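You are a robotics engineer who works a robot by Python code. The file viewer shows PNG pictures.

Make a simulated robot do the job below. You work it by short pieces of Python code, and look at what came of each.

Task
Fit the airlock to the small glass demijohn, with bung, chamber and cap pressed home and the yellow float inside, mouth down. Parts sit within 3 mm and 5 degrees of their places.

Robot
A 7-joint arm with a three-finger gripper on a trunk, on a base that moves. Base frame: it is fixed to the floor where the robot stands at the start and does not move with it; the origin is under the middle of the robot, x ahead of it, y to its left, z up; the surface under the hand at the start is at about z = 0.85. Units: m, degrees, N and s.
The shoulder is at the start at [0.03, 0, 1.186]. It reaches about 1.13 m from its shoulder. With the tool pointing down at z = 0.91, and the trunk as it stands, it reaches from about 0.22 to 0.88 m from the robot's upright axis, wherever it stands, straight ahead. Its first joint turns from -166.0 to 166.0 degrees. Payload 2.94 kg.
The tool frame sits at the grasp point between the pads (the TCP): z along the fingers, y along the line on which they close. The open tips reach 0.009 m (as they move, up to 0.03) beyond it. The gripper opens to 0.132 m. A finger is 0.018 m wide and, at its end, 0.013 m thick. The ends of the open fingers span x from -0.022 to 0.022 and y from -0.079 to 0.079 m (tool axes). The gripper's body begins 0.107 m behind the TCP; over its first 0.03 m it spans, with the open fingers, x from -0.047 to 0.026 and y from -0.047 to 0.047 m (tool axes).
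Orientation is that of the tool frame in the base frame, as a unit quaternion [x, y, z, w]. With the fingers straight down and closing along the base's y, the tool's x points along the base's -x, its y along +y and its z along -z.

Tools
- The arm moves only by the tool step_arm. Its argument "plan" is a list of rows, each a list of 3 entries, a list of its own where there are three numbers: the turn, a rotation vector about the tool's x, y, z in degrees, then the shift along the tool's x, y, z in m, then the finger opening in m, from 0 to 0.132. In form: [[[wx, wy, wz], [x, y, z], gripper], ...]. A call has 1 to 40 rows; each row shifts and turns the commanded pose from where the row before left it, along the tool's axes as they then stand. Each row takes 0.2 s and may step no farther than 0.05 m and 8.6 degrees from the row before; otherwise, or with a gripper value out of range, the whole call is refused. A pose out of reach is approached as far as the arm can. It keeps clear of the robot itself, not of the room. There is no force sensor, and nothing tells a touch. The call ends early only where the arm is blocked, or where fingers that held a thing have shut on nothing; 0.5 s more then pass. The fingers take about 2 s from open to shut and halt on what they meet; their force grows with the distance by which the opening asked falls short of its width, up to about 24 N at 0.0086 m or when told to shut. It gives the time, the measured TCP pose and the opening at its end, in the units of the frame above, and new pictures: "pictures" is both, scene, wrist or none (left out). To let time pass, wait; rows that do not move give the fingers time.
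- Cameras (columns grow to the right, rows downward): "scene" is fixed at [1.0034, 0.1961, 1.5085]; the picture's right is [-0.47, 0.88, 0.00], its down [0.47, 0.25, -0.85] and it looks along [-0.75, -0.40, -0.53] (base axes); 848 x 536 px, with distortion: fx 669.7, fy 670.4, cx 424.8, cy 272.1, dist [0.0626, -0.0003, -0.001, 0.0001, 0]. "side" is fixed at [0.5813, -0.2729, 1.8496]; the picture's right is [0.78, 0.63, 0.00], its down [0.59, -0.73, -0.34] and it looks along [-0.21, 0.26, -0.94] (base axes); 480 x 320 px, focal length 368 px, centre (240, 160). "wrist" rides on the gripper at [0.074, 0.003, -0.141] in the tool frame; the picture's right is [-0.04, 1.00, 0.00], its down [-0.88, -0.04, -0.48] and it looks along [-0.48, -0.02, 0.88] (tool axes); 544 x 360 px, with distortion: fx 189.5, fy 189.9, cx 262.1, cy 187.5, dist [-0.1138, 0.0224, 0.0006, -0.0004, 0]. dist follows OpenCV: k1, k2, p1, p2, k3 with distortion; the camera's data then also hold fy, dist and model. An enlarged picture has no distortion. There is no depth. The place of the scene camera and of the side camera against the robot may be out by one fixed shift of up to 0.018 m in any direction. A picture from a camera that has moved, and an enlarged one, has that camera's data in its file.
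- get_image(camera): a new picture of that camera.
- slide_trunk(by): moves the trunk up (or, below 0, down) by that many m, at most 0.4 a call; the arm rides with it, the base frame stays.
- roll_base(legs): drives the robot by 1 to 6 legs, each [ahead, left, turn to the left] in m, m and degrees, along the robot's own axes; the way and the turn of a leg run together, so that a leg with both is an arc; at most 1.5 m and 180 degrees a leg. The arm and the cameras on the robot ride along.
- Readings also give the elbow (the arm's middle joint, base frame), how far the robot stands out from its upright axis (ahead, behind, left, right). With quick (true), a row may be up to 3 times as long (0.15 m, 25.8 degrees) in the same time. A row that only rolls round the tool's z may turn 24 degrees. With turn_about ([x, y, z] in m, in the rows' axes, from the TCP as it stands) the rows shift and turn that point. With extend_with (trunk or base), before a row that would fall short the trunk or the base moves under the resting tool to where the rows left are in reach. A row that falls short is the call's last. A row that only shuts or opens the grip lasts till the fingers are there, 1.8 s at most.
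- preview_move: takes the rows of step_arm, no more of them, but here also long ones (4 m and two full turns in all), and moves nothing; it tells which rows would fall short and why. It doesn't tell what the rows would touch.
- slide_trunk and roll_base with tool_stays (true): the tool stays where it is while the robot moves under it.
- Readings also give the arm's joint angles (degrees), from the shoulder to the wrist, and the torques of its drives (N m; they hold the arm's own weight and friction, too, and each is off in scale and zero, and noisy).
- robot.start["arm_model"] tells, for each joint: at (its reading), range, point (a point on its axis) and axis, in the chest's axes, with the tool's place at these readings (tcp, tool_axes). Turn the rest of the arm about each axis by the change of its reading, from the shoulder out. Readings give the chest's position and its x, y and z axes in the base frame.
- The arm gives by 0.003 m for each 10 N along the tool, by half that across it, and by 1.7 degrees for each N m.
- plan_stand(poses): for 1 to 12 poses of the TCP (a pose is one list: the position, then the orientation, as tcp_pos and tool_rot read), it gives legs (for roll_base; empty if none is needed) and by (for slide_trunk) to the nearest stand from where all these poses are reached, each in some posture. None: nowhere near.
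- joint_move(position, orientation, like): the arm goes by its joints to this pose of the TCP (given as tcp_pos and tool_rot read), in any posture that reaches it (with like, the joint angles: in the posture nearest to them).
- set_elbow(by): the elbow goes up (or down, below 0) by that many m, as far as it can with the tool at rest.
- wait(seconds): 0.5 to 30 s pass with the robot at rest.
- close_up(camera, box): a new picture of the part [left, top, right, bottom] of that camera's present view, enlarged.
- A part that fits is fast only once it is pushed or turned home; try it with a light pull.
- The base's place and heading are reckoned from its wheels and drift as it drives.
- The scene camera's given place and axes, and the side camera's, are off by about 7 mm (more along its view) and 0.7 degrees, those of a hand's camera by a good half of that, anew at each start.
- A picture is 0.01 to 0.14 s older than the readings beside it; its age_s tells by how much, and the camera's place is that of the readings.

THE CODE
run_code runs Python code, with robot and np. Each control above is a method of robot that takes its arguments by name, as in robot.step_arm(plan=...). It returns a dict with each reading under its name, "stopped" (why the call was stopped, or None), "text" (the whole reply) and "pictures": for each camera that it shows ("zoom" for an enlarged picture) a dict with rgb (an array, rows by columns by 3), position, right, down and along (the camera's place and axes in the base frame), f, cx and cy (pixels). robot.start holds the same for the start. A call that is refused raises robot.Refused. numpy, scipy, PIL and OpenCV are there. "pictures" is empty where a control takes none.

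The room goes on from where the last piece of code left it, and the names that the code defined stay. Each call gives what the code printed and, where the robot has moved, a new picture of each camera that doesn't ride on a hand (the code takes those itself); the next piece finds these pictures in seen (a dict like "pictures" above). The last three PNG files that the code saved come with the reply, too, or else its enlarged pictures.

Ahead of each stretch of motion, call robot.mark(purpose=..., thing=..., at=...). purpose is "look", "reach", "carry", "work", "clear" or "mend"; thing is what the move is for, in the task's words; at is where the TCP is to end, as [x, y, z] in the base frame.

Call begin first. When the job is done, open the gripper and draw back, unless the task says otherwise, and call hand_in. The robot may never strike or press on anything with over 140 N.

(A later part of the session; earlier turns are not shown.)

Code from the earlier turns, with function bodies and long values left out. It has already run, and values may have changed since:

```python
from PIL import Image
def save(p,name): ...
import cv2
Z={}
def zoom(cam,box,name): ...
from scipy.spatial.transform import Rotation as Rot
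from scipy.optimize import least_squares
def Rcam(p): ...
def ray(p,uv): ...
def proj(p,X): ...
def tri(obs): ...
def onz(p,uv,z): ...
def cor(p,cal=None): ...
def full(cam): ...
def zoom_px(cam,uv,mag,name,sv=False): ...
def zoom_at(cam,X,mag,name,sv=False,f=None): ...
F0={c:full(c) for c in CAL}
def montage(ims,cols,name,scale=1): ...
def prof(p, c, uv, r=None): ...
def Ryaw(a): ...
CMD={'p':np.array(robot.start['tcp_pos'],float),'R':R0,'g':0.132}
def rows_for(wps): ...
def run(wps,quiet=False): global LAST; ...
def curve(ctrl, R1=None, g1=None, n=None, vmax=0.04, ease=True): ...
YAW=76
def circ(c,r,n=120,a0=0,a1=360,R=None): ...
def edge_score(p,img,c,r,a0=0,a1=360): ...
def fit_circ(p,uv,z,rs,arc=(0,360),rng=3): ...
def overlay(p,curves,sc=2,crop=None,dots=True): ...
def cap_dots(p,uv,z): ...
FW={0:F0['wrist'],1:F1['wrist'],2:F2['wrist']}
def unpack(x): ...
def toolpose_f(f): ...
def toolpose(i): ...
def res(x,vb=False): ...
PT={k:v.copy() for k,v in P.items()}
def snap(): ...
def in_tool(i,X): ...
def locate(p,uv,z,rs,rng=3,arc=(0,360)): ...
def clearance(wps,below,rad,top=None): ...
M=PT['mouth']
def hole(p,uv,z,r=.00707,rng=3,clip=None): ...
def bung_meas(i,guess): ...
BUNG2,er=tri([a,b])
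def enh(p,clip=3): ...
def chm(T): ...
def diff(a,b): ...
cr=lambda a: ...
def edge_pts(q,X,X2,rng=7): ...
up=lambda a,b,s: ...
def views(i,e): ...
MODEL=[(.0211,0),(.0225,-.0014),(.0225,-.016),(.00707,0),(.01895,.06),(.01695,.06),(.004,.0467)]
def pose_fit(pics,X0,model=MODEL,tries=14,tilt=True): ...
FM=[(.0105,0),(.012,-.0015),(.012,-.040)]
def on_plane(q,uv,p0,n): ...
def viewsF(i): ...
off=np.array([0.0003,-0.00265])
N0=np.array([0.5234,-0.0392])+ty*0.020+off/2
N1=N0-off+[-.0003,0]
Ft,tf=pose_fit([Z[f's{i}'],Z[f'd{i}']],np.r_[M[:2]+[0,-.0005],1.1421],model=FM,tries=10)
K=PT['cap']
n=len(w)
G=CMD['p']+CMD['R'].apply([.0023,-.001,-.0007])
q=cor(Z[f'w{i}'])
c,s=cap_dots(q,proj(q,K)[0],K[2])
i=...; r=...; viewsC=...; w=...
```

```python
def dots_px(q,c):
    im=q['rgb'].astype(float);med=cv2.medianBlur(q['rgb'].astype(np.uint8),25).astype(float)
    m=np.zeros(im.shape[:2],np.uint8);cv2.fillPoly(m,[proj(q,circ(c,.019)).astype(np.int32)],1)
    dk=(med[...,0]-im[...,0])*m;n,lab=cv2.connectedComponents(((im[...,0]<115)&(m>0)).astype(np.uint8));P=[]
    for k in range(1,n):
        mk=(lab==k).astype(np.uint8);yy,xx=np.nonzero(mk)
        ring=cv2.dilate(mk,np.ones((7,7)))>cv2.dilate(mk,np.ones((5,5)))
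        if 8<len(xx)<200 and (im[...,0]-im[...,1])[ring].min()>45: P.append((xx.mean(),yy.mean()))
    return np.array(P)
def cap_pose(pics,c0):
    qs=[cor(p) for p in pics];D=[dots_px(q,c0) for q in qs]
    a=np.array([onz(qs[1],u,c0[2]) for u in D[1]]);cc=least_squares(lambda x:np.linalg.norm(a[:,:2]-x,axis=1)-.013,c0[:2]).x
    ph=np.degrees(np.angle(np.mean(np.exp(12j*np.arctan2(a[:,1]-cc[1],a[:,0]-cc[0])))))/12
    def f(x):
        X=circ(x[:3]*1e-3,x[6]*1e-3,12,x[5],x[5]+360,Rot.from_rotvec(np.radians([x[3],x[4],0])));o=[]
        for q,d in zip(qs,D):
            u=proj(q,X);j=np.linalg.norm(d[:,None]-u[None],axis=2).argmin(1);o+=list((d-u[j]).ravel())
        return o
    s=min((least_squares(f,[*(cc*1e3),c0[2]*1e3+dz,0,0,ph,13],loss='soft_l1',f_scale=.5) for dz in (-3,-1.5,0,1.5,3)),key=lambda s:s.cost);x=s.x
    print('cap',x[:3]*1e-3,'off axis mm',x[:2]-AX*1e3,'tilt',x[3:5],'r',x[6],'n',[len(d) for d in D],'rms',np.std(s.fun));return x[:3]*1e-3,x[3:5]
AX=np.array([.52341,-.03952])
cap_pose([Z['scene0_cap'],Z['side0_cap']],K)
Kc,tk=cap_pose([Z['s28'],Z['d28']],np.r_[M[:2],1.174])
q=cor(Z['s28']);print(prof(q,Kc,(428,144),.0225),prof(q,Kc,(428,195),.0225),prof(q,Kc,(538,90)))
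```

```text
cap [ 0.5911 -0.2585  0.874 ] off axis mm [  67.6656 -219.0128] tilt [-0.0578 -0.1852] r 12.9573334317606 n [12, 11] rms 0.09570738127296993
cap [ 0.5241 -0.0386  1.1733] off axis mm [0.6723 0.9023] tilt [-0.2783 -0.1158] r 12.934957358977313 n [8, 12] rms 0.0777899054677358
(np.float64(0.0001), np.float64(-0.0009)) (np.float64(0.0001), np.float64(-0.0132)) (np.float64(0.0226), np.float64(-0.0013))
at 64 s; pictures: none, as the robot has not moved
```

```python
X5=CMD['p'][:2]-(Kc[:2]-AX);R5=Rot.from_rotvec(np.radians([.18,.06,0]))*CMD['R']
r=run([(np.r_[X5,z],R5,CMD['g']) for z in (1.190,1.1865,1.184)]);i,e=snap()
viewsC(i);Kc,tk=cap_pose([Z[f's{i}'],Z[f'd{i}']],np.r_[M[:2],1.1653])
```

```text
t 65.3 stopped None tcp [0.5241, -0.0408, 1.1852] err mm [1.  0.1 1.2] rot err [ 0.21 -0.19  0.19] gap 0.0443 
  tq [0.23, -19.27, -18.71, -12.28, 0.15, 0.06, -0.1]
pose 29 cam-tcp [ 0.5239 -0.0405  1.1838] mean [ 0.524  -0.0406  1.1845] vs cmd mm [0.9 0.3 0.5] rot [0.08 0.   0.13]
cap [ 0.5235 -0.0403  1.1652] off axis mm [ 0.0869 -0.7887] tilt [-0.1334 -0.1195] r 12.939212449345867 n [8, 12] rms 0.07008381092905243
at 65 s; pictures: scene, side, w29.png, s29.png, d29.png
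```

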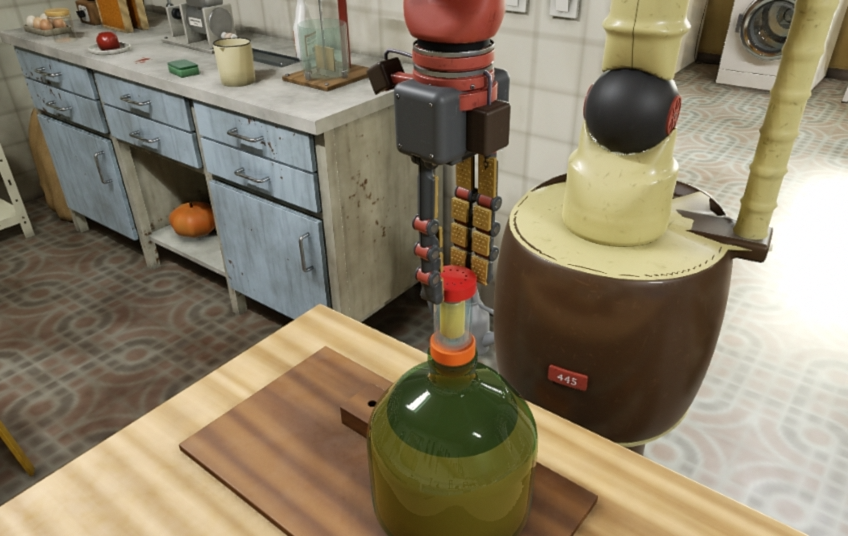

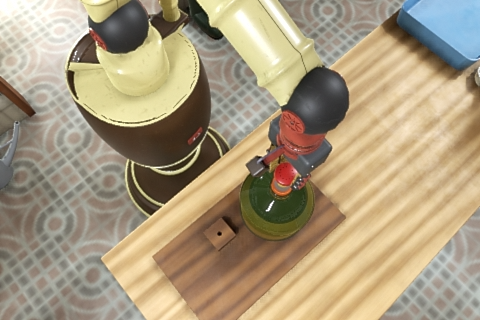

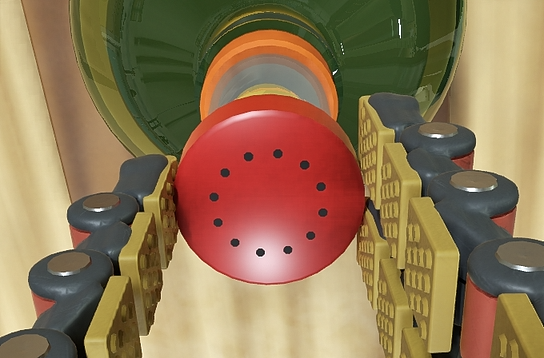

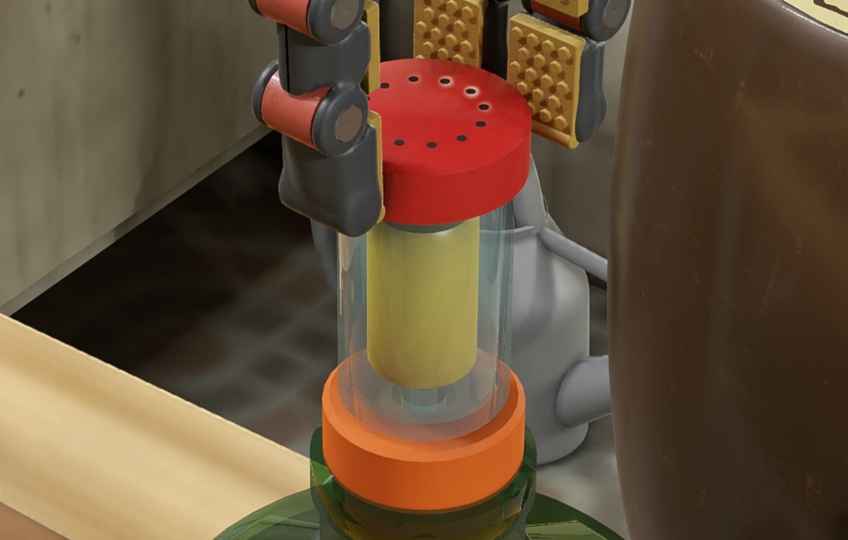

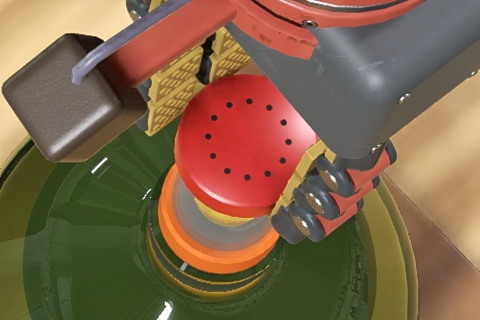

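```python
X6=X5+[-.00005,.0005]
tq0=np.array([0.15,-19.0,-18.5,-12.6,0.03,0.04,-0.06])
robot.mark(purpose='work',thing='cap',at=[*X6,1.174])
r=run([(np.r_[X6,z],R5,CMD['g']) for z in (1.1832,1.1812,1.179)]);i,e=snap();print(np.array(r['joint torques'])-tq0)
viewsC(i);Kc,tk=cap_pose([Z[f's{i}'],Z[f'd{i}']],np.r_[M[:2],1.1603])
```

```text
t 66.3 stopped None tcp [0.5241, -0.0403, 1.1787] err mm [ 1.   0.1 -0.3] rot err [ 0.21 -0.19  0.19] gap 0.0443 
  tq [0.69, -19.13, -18.42, -12.15, 0.07, 0.02, -0.09]
pose 30 cam-tcp [ 0.5233 -0.0407  1.1776] mean [ 0.5237 -0.0405  1.1781] vs cmd mm [ 0.6 -0.1 -0.9] rot [ 0.04 -0.06  0.1 ]
[ 0.54 -0.13  0.08  0.45  0.04 -0.02 -0.03]
cap [ 0.5232 -0.0401  1.16  ] off axis mm [-0.2475 -0.6098] tilt [ 1.4421 -0.7377] r 12.929673644040752 n [8, 12] rms 0.08433143564168724
at 66 s; pictures: scene, side, w30.png, s30.png, d30.png
```

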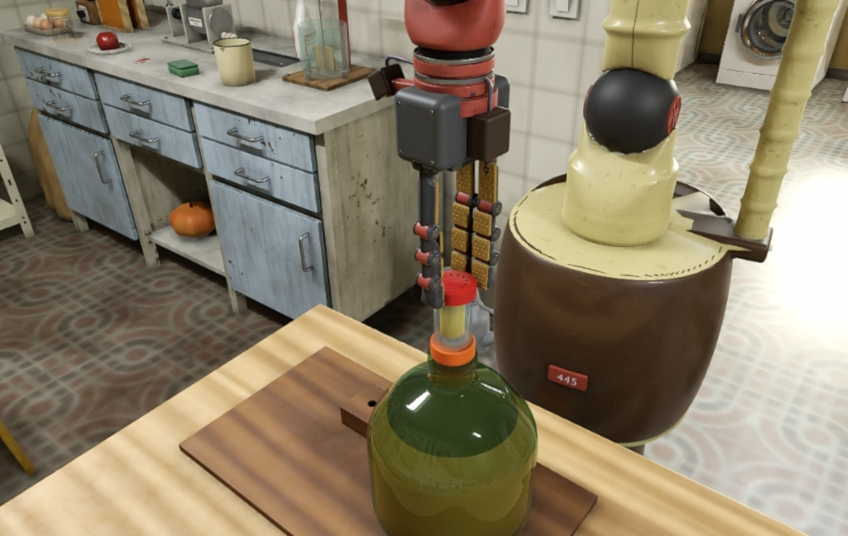

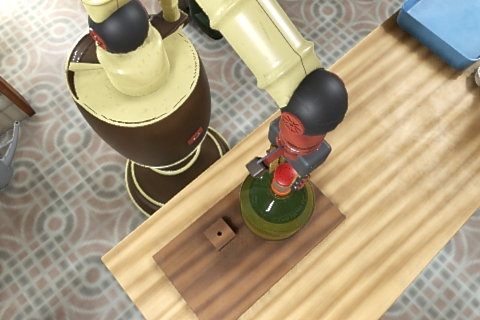

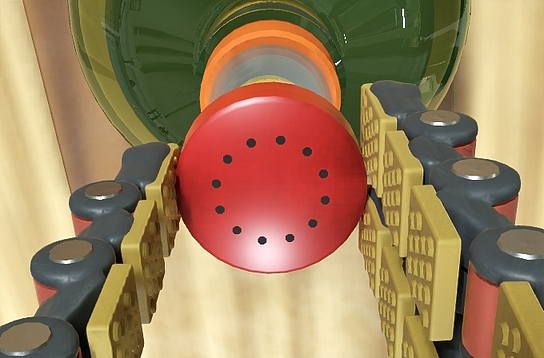

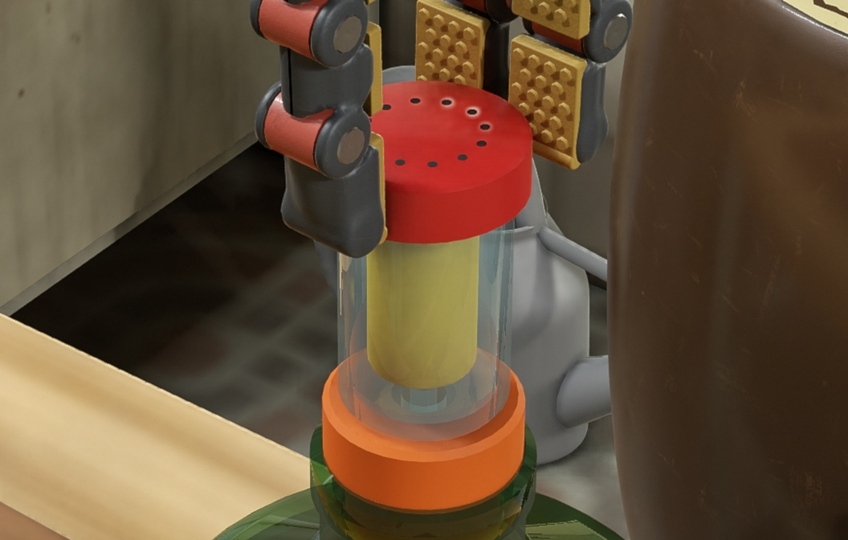

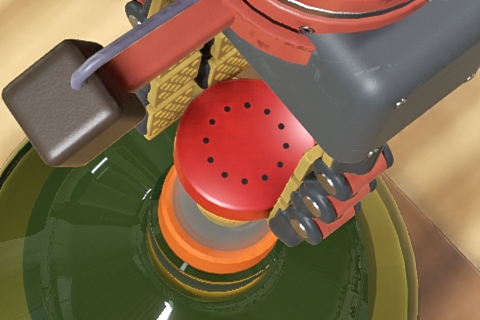

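```python
X7=X6+[.00015,.0004]
r=run([(np.r_[X7,z],R5,CMD['g']) for z in (1.178,1.176,1.174,1.172,1.170,1.1685)]);i,e=snap();print(np.array(r['joint torques'])-tq0)
viewsC(i);Kc,tk=cap_pose([Z[f's{i}'],Z[f'd{i}']],np.r_[M[:2],1.155])
Ct,_=pose_fit([Z[f's{i}'],Z[f'd{i}']],BUNG2,model=[MODEL[k] for k in (0,1,2)],tries=4)
```

```text
t 67.7 stopped None tcp [0.5232, -0.0412, 1.174] err mm [-0.  -1.2  5.5] rot err [ 0.21 -0.19  0.19] gap 0.0443 
  tq [0.52, -11.75, -12.21, -8.01, -0.05, -0.39, -0.04]
pose 31 cam-tcp [ 0.5256 -0.0392  1.1749] mean [ 0.5244 -0.0402  1.1745] vs cmd mm [ 1.2 -0.2  6. ] rot [ 0.09 -0.3   0.13]
[ 0.37  7.25  6.29  4.59 -0.08 -0.43  0.02]
cap [ 0.5233 -0.0395  1.1561] off axis mm [-0.1211  0.0111] tilt [ 0.1806 -0.38  ] r 12.924506369986835 n [8, 12] rms 0.08691819765540425
  fit -6.9 [ 0.5234 -0.0396  1.0921] off axis mm [-0.0323  0.0593] tilt [-0.04 -0.23]
  fit -6.9 [ 0.5234 -0.0396  1.0921] off axis mm [-0.0341  0.0609] tilt [-0.03 -0.24]
at 68 s; pictures: scene, side, w31.png, s31.png, d31.png
```

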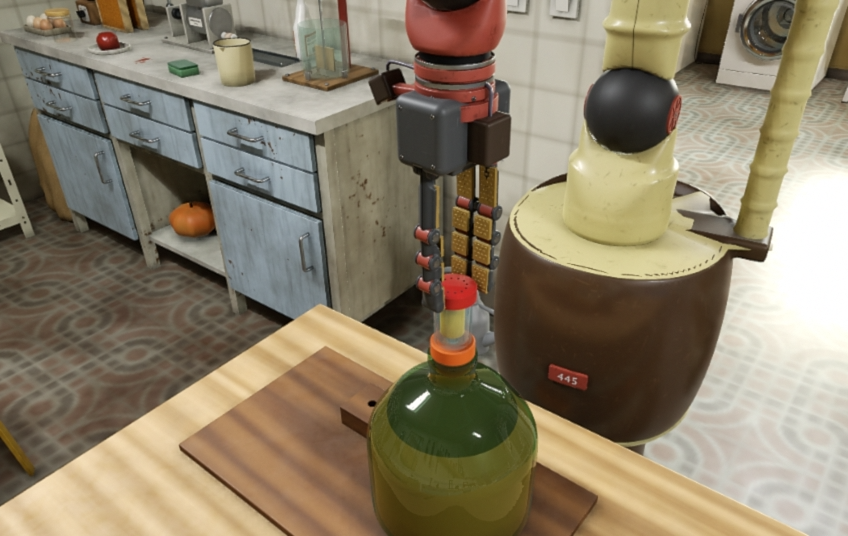

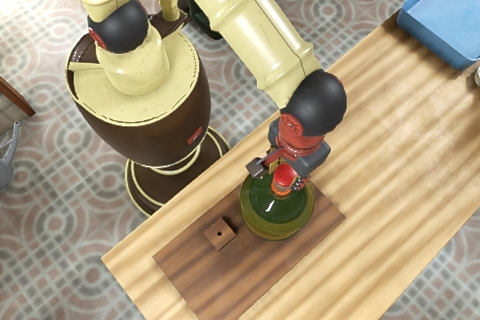

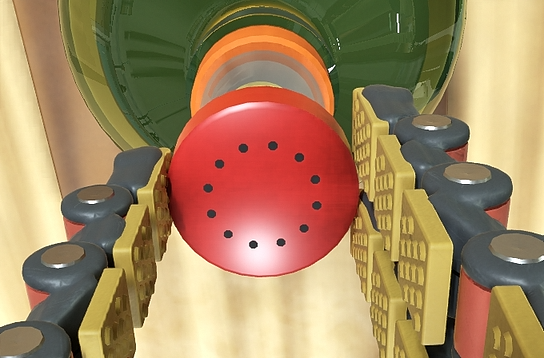

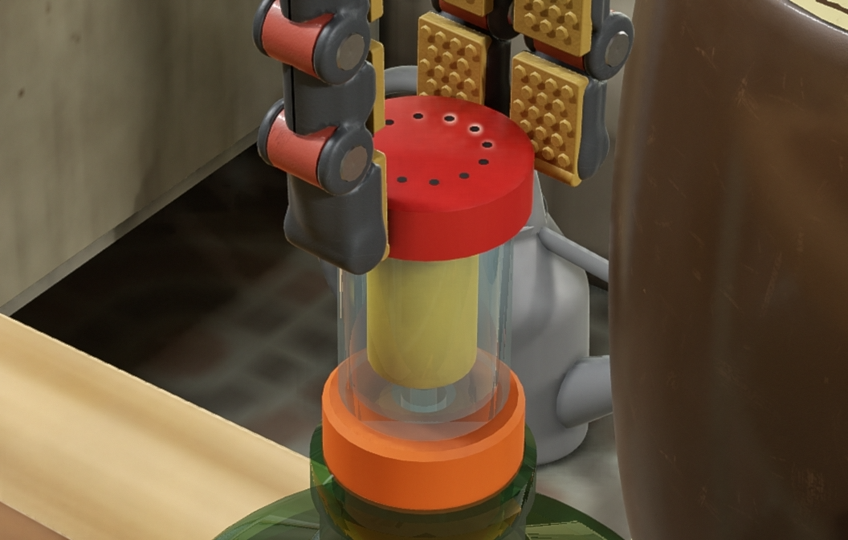

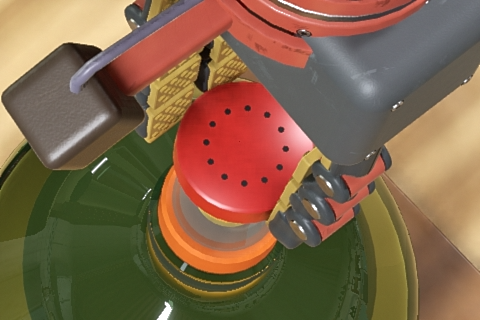

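```python
X8=X7+[.0003,0]
r=run([(np.r_[X8,z],R5,CMD['g']) for z in (1.171,1.1735,1.1753,1.1766)]);i,e=snap();print(np.array(r['joint torques'])-tq0)
viewsC(i);Kc,tk=cap_pose([Z[f's{i}'],Z[f'd{i}']],np.r_[M[:2],1.156])
Ct,_=pose_fit([Z[f's{i}'],Z[f'd{i}']],BUNG2,model=[MODEL[k] for k in (0,1,2)],tries=6)
```

```text
t 68.7 stopped None tcp [0.5232, -0.0412, 1.174] err mm [-0.3 -1.2 -2.6] rot err [ 0.14 -0.1   0.35] gap 0.0443 
  tq [0.77, -20.76, -19.72, -13.23, 0.08, 0.09, -0.04]
pose 32 cam-tcp [ 0.5246 -0.0397  1.174 ] mean [ 0.5239 -0.0404  1.174 ] vs cmd mm [ 0.4 -0.4 -2.6] rot [0.05 0.13 0.09]
[ 0.62 -1.76 -1.22 -0.63  0.05  0.05  0.02]
cap [ 0.5234 -0.0395  1.1562] off axis mm [0.0004 0.0452] tilt [ 0.0432 -0.1706] r 12.936726265155041 n [8, 12] rms 0.09045212533241108
  fit -6.912 [ 0.5234 -0.0396  1.0922] off axis mm [-0.0167  0.0665] tilt [-0.07 -0.2 ]
  fit -6.912 [ 0.5234 -0.0396  1.0922] off axis mm [-0.0135  0.0683] tilt [-0.07 -0.21]
at 69 s; pictures: scene, side, w32.png, s32.png, d32.png
```

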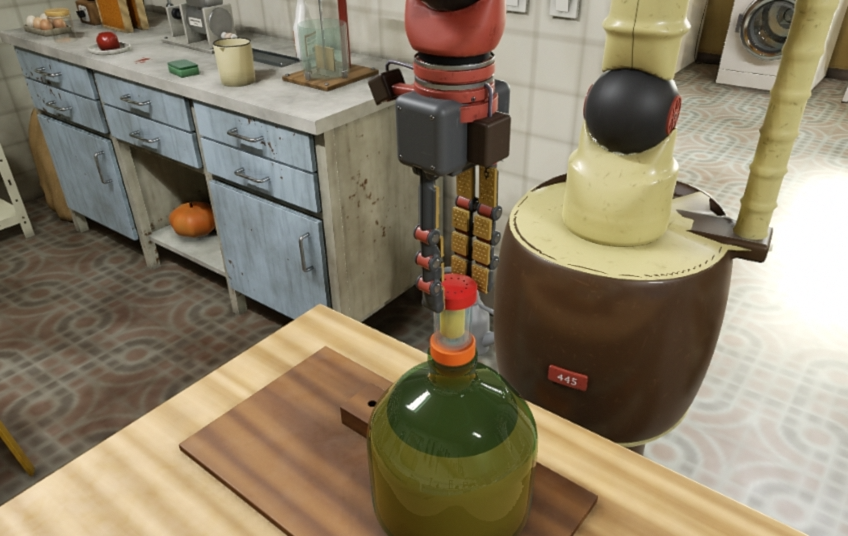

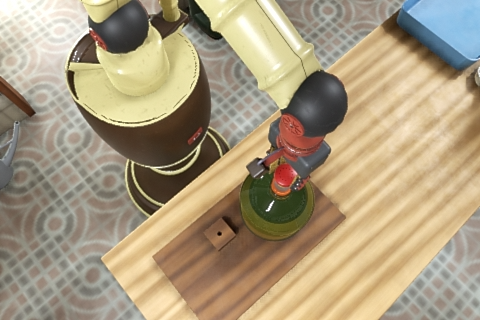

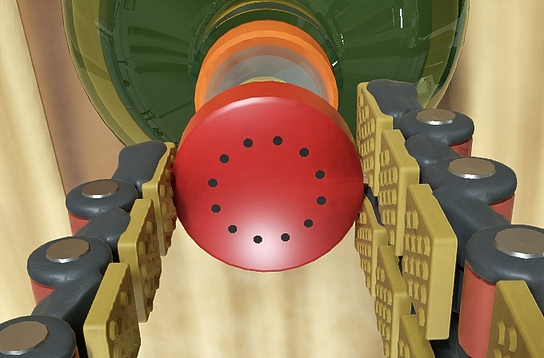

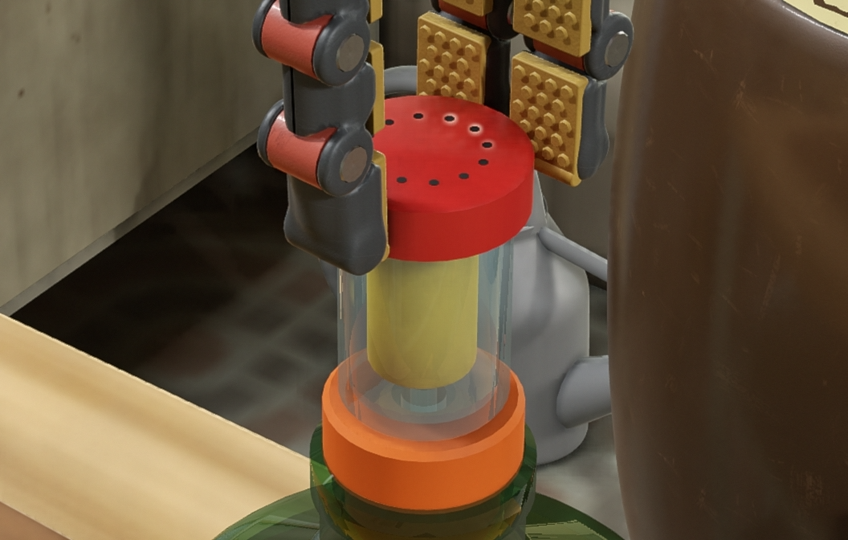

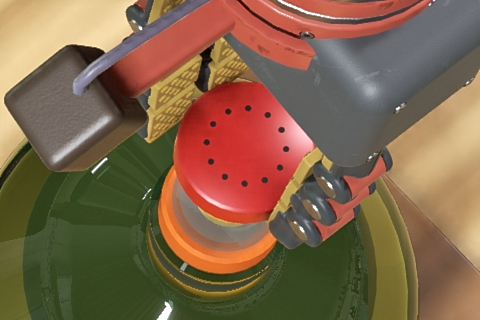

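```python
E=np.array([X8[0]-.03,X8[1],1.30])
robot.mark(purpose='clear',thing='cap',at=E.tolist())
p_=np.r_[X8,1.1755]
r=run([(p_,R5,0.040),(p_,R5,0.064)])
r=run(curve([np.r_[X8,1.25],E],g1=0.10,vmax=.035));i,e=snap()
viewsC(i);Kc,tk=cap_pose([Z[f's{i}'],Z[f'd{i}']],np.r_[M[:2],1.156])
Ct,_=pose_fit([Z[f's{i}'],Z[f'd{i}']],BUNG2,model=[MODEL[k] for k in (0,1,2)],tries=4)
q=cor(Z[f's{i}']);Image.fromarray(overlay(q,[circ(Ft+[0,0,-.04],.012,24)],1.5)).save('fin.png')
```

```text
t 69.8 stopped None tcp [0.5251, -0.0392, 1.1756] err mm [1.6 0.8 0.1] rot err [ 0.05 -0.17  0.19] gap 0.0635 
  tq [0.31, -19.0, -18.44, -12.37, 0.02, 0.04, -0.08]
t 72.1 stopped None tcp [0.4944, -0.0412, 1.3] err mm [ 0.9 -1.2  0. ] rot err [0.16 0.06 0.03] gap 0.0999 
  tq [0.52, -16.35, -17.11, -13.05, 0.05, 0.18, -0.08]
pose 33 cam-tcp [ 0.4947 -0.0394  1.2992] mean [ 0.4946 -0.0403  1.2996] vs cmd mm [ 1.  -0.3 -0.4] rot [-0.01  0.02 -0.19]
cap [ 0.5234 -0.0394  1.1562] off axis mm [-0.0057  0.0733] tilt [-0.041  -0.2097] r 12.92463808601538 n [12, 12] rms 0.09766851036499322
  fit -6.944 [ 0.5234 -0.0395  1.0922] off axis mm [-0.0024  0.0801] tilt [-0.05 -0.29]
  fit -6.944 [ 0.5234 -0.0395  1.0922] off axis mm [-0.0032  0.078 ] tilt [-0.06 -0.29]
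at 72 s; pictures: scene, side, s33.png, d33.png, fin.png
```

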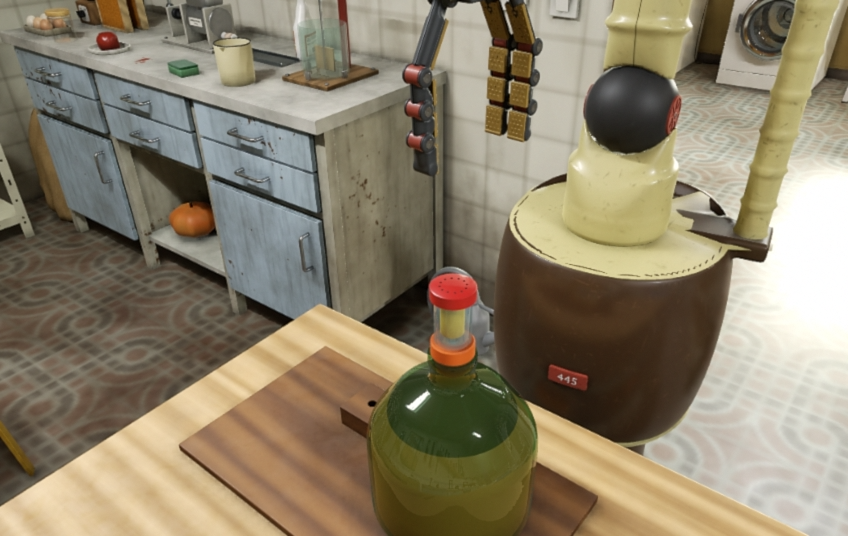

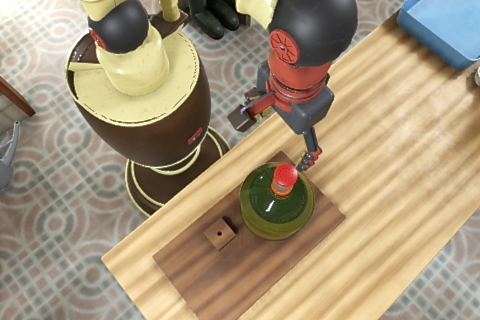

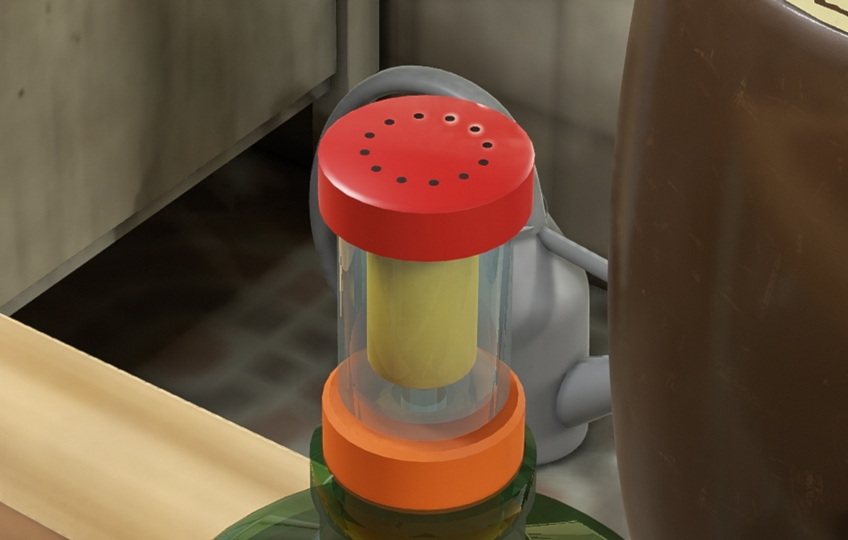

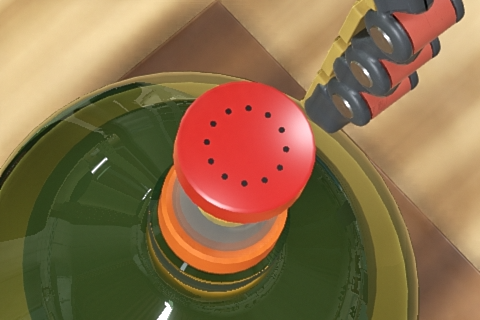

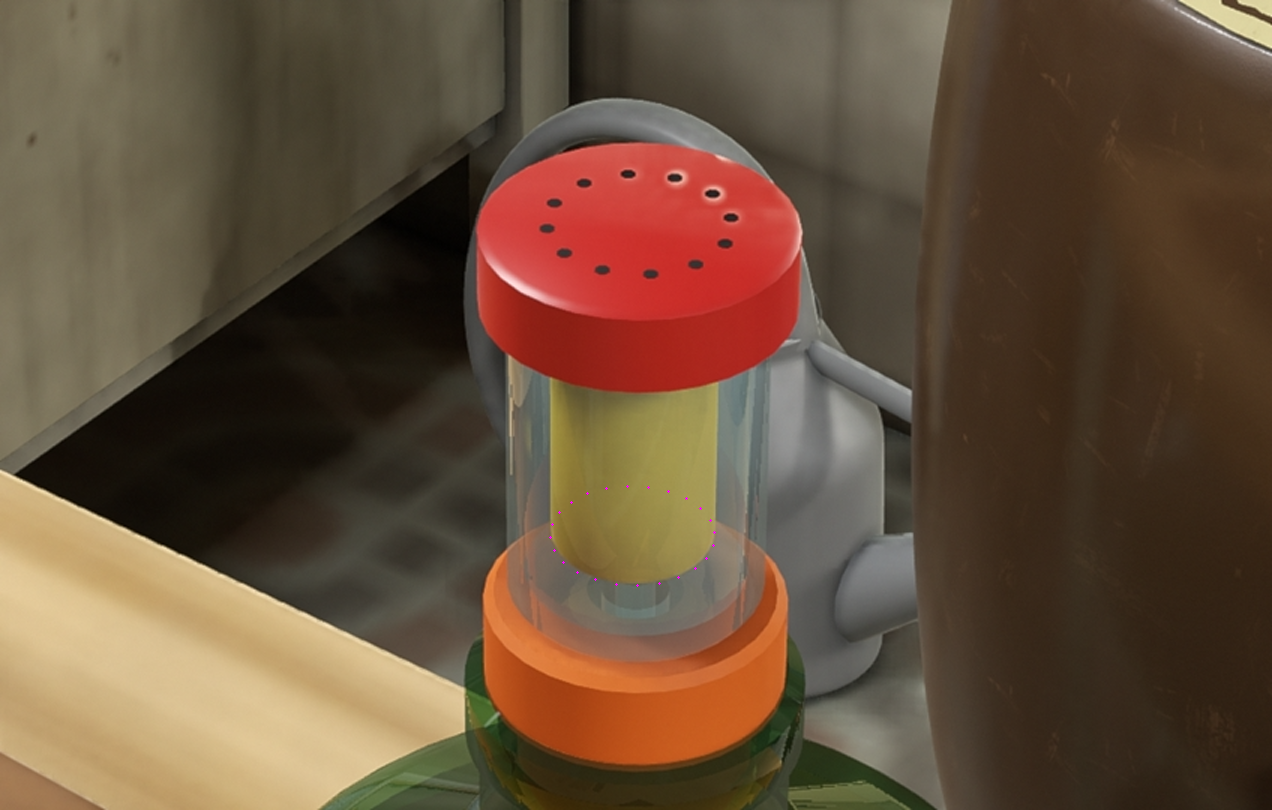

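Request:
hand_in()

```text
Handed in.
```

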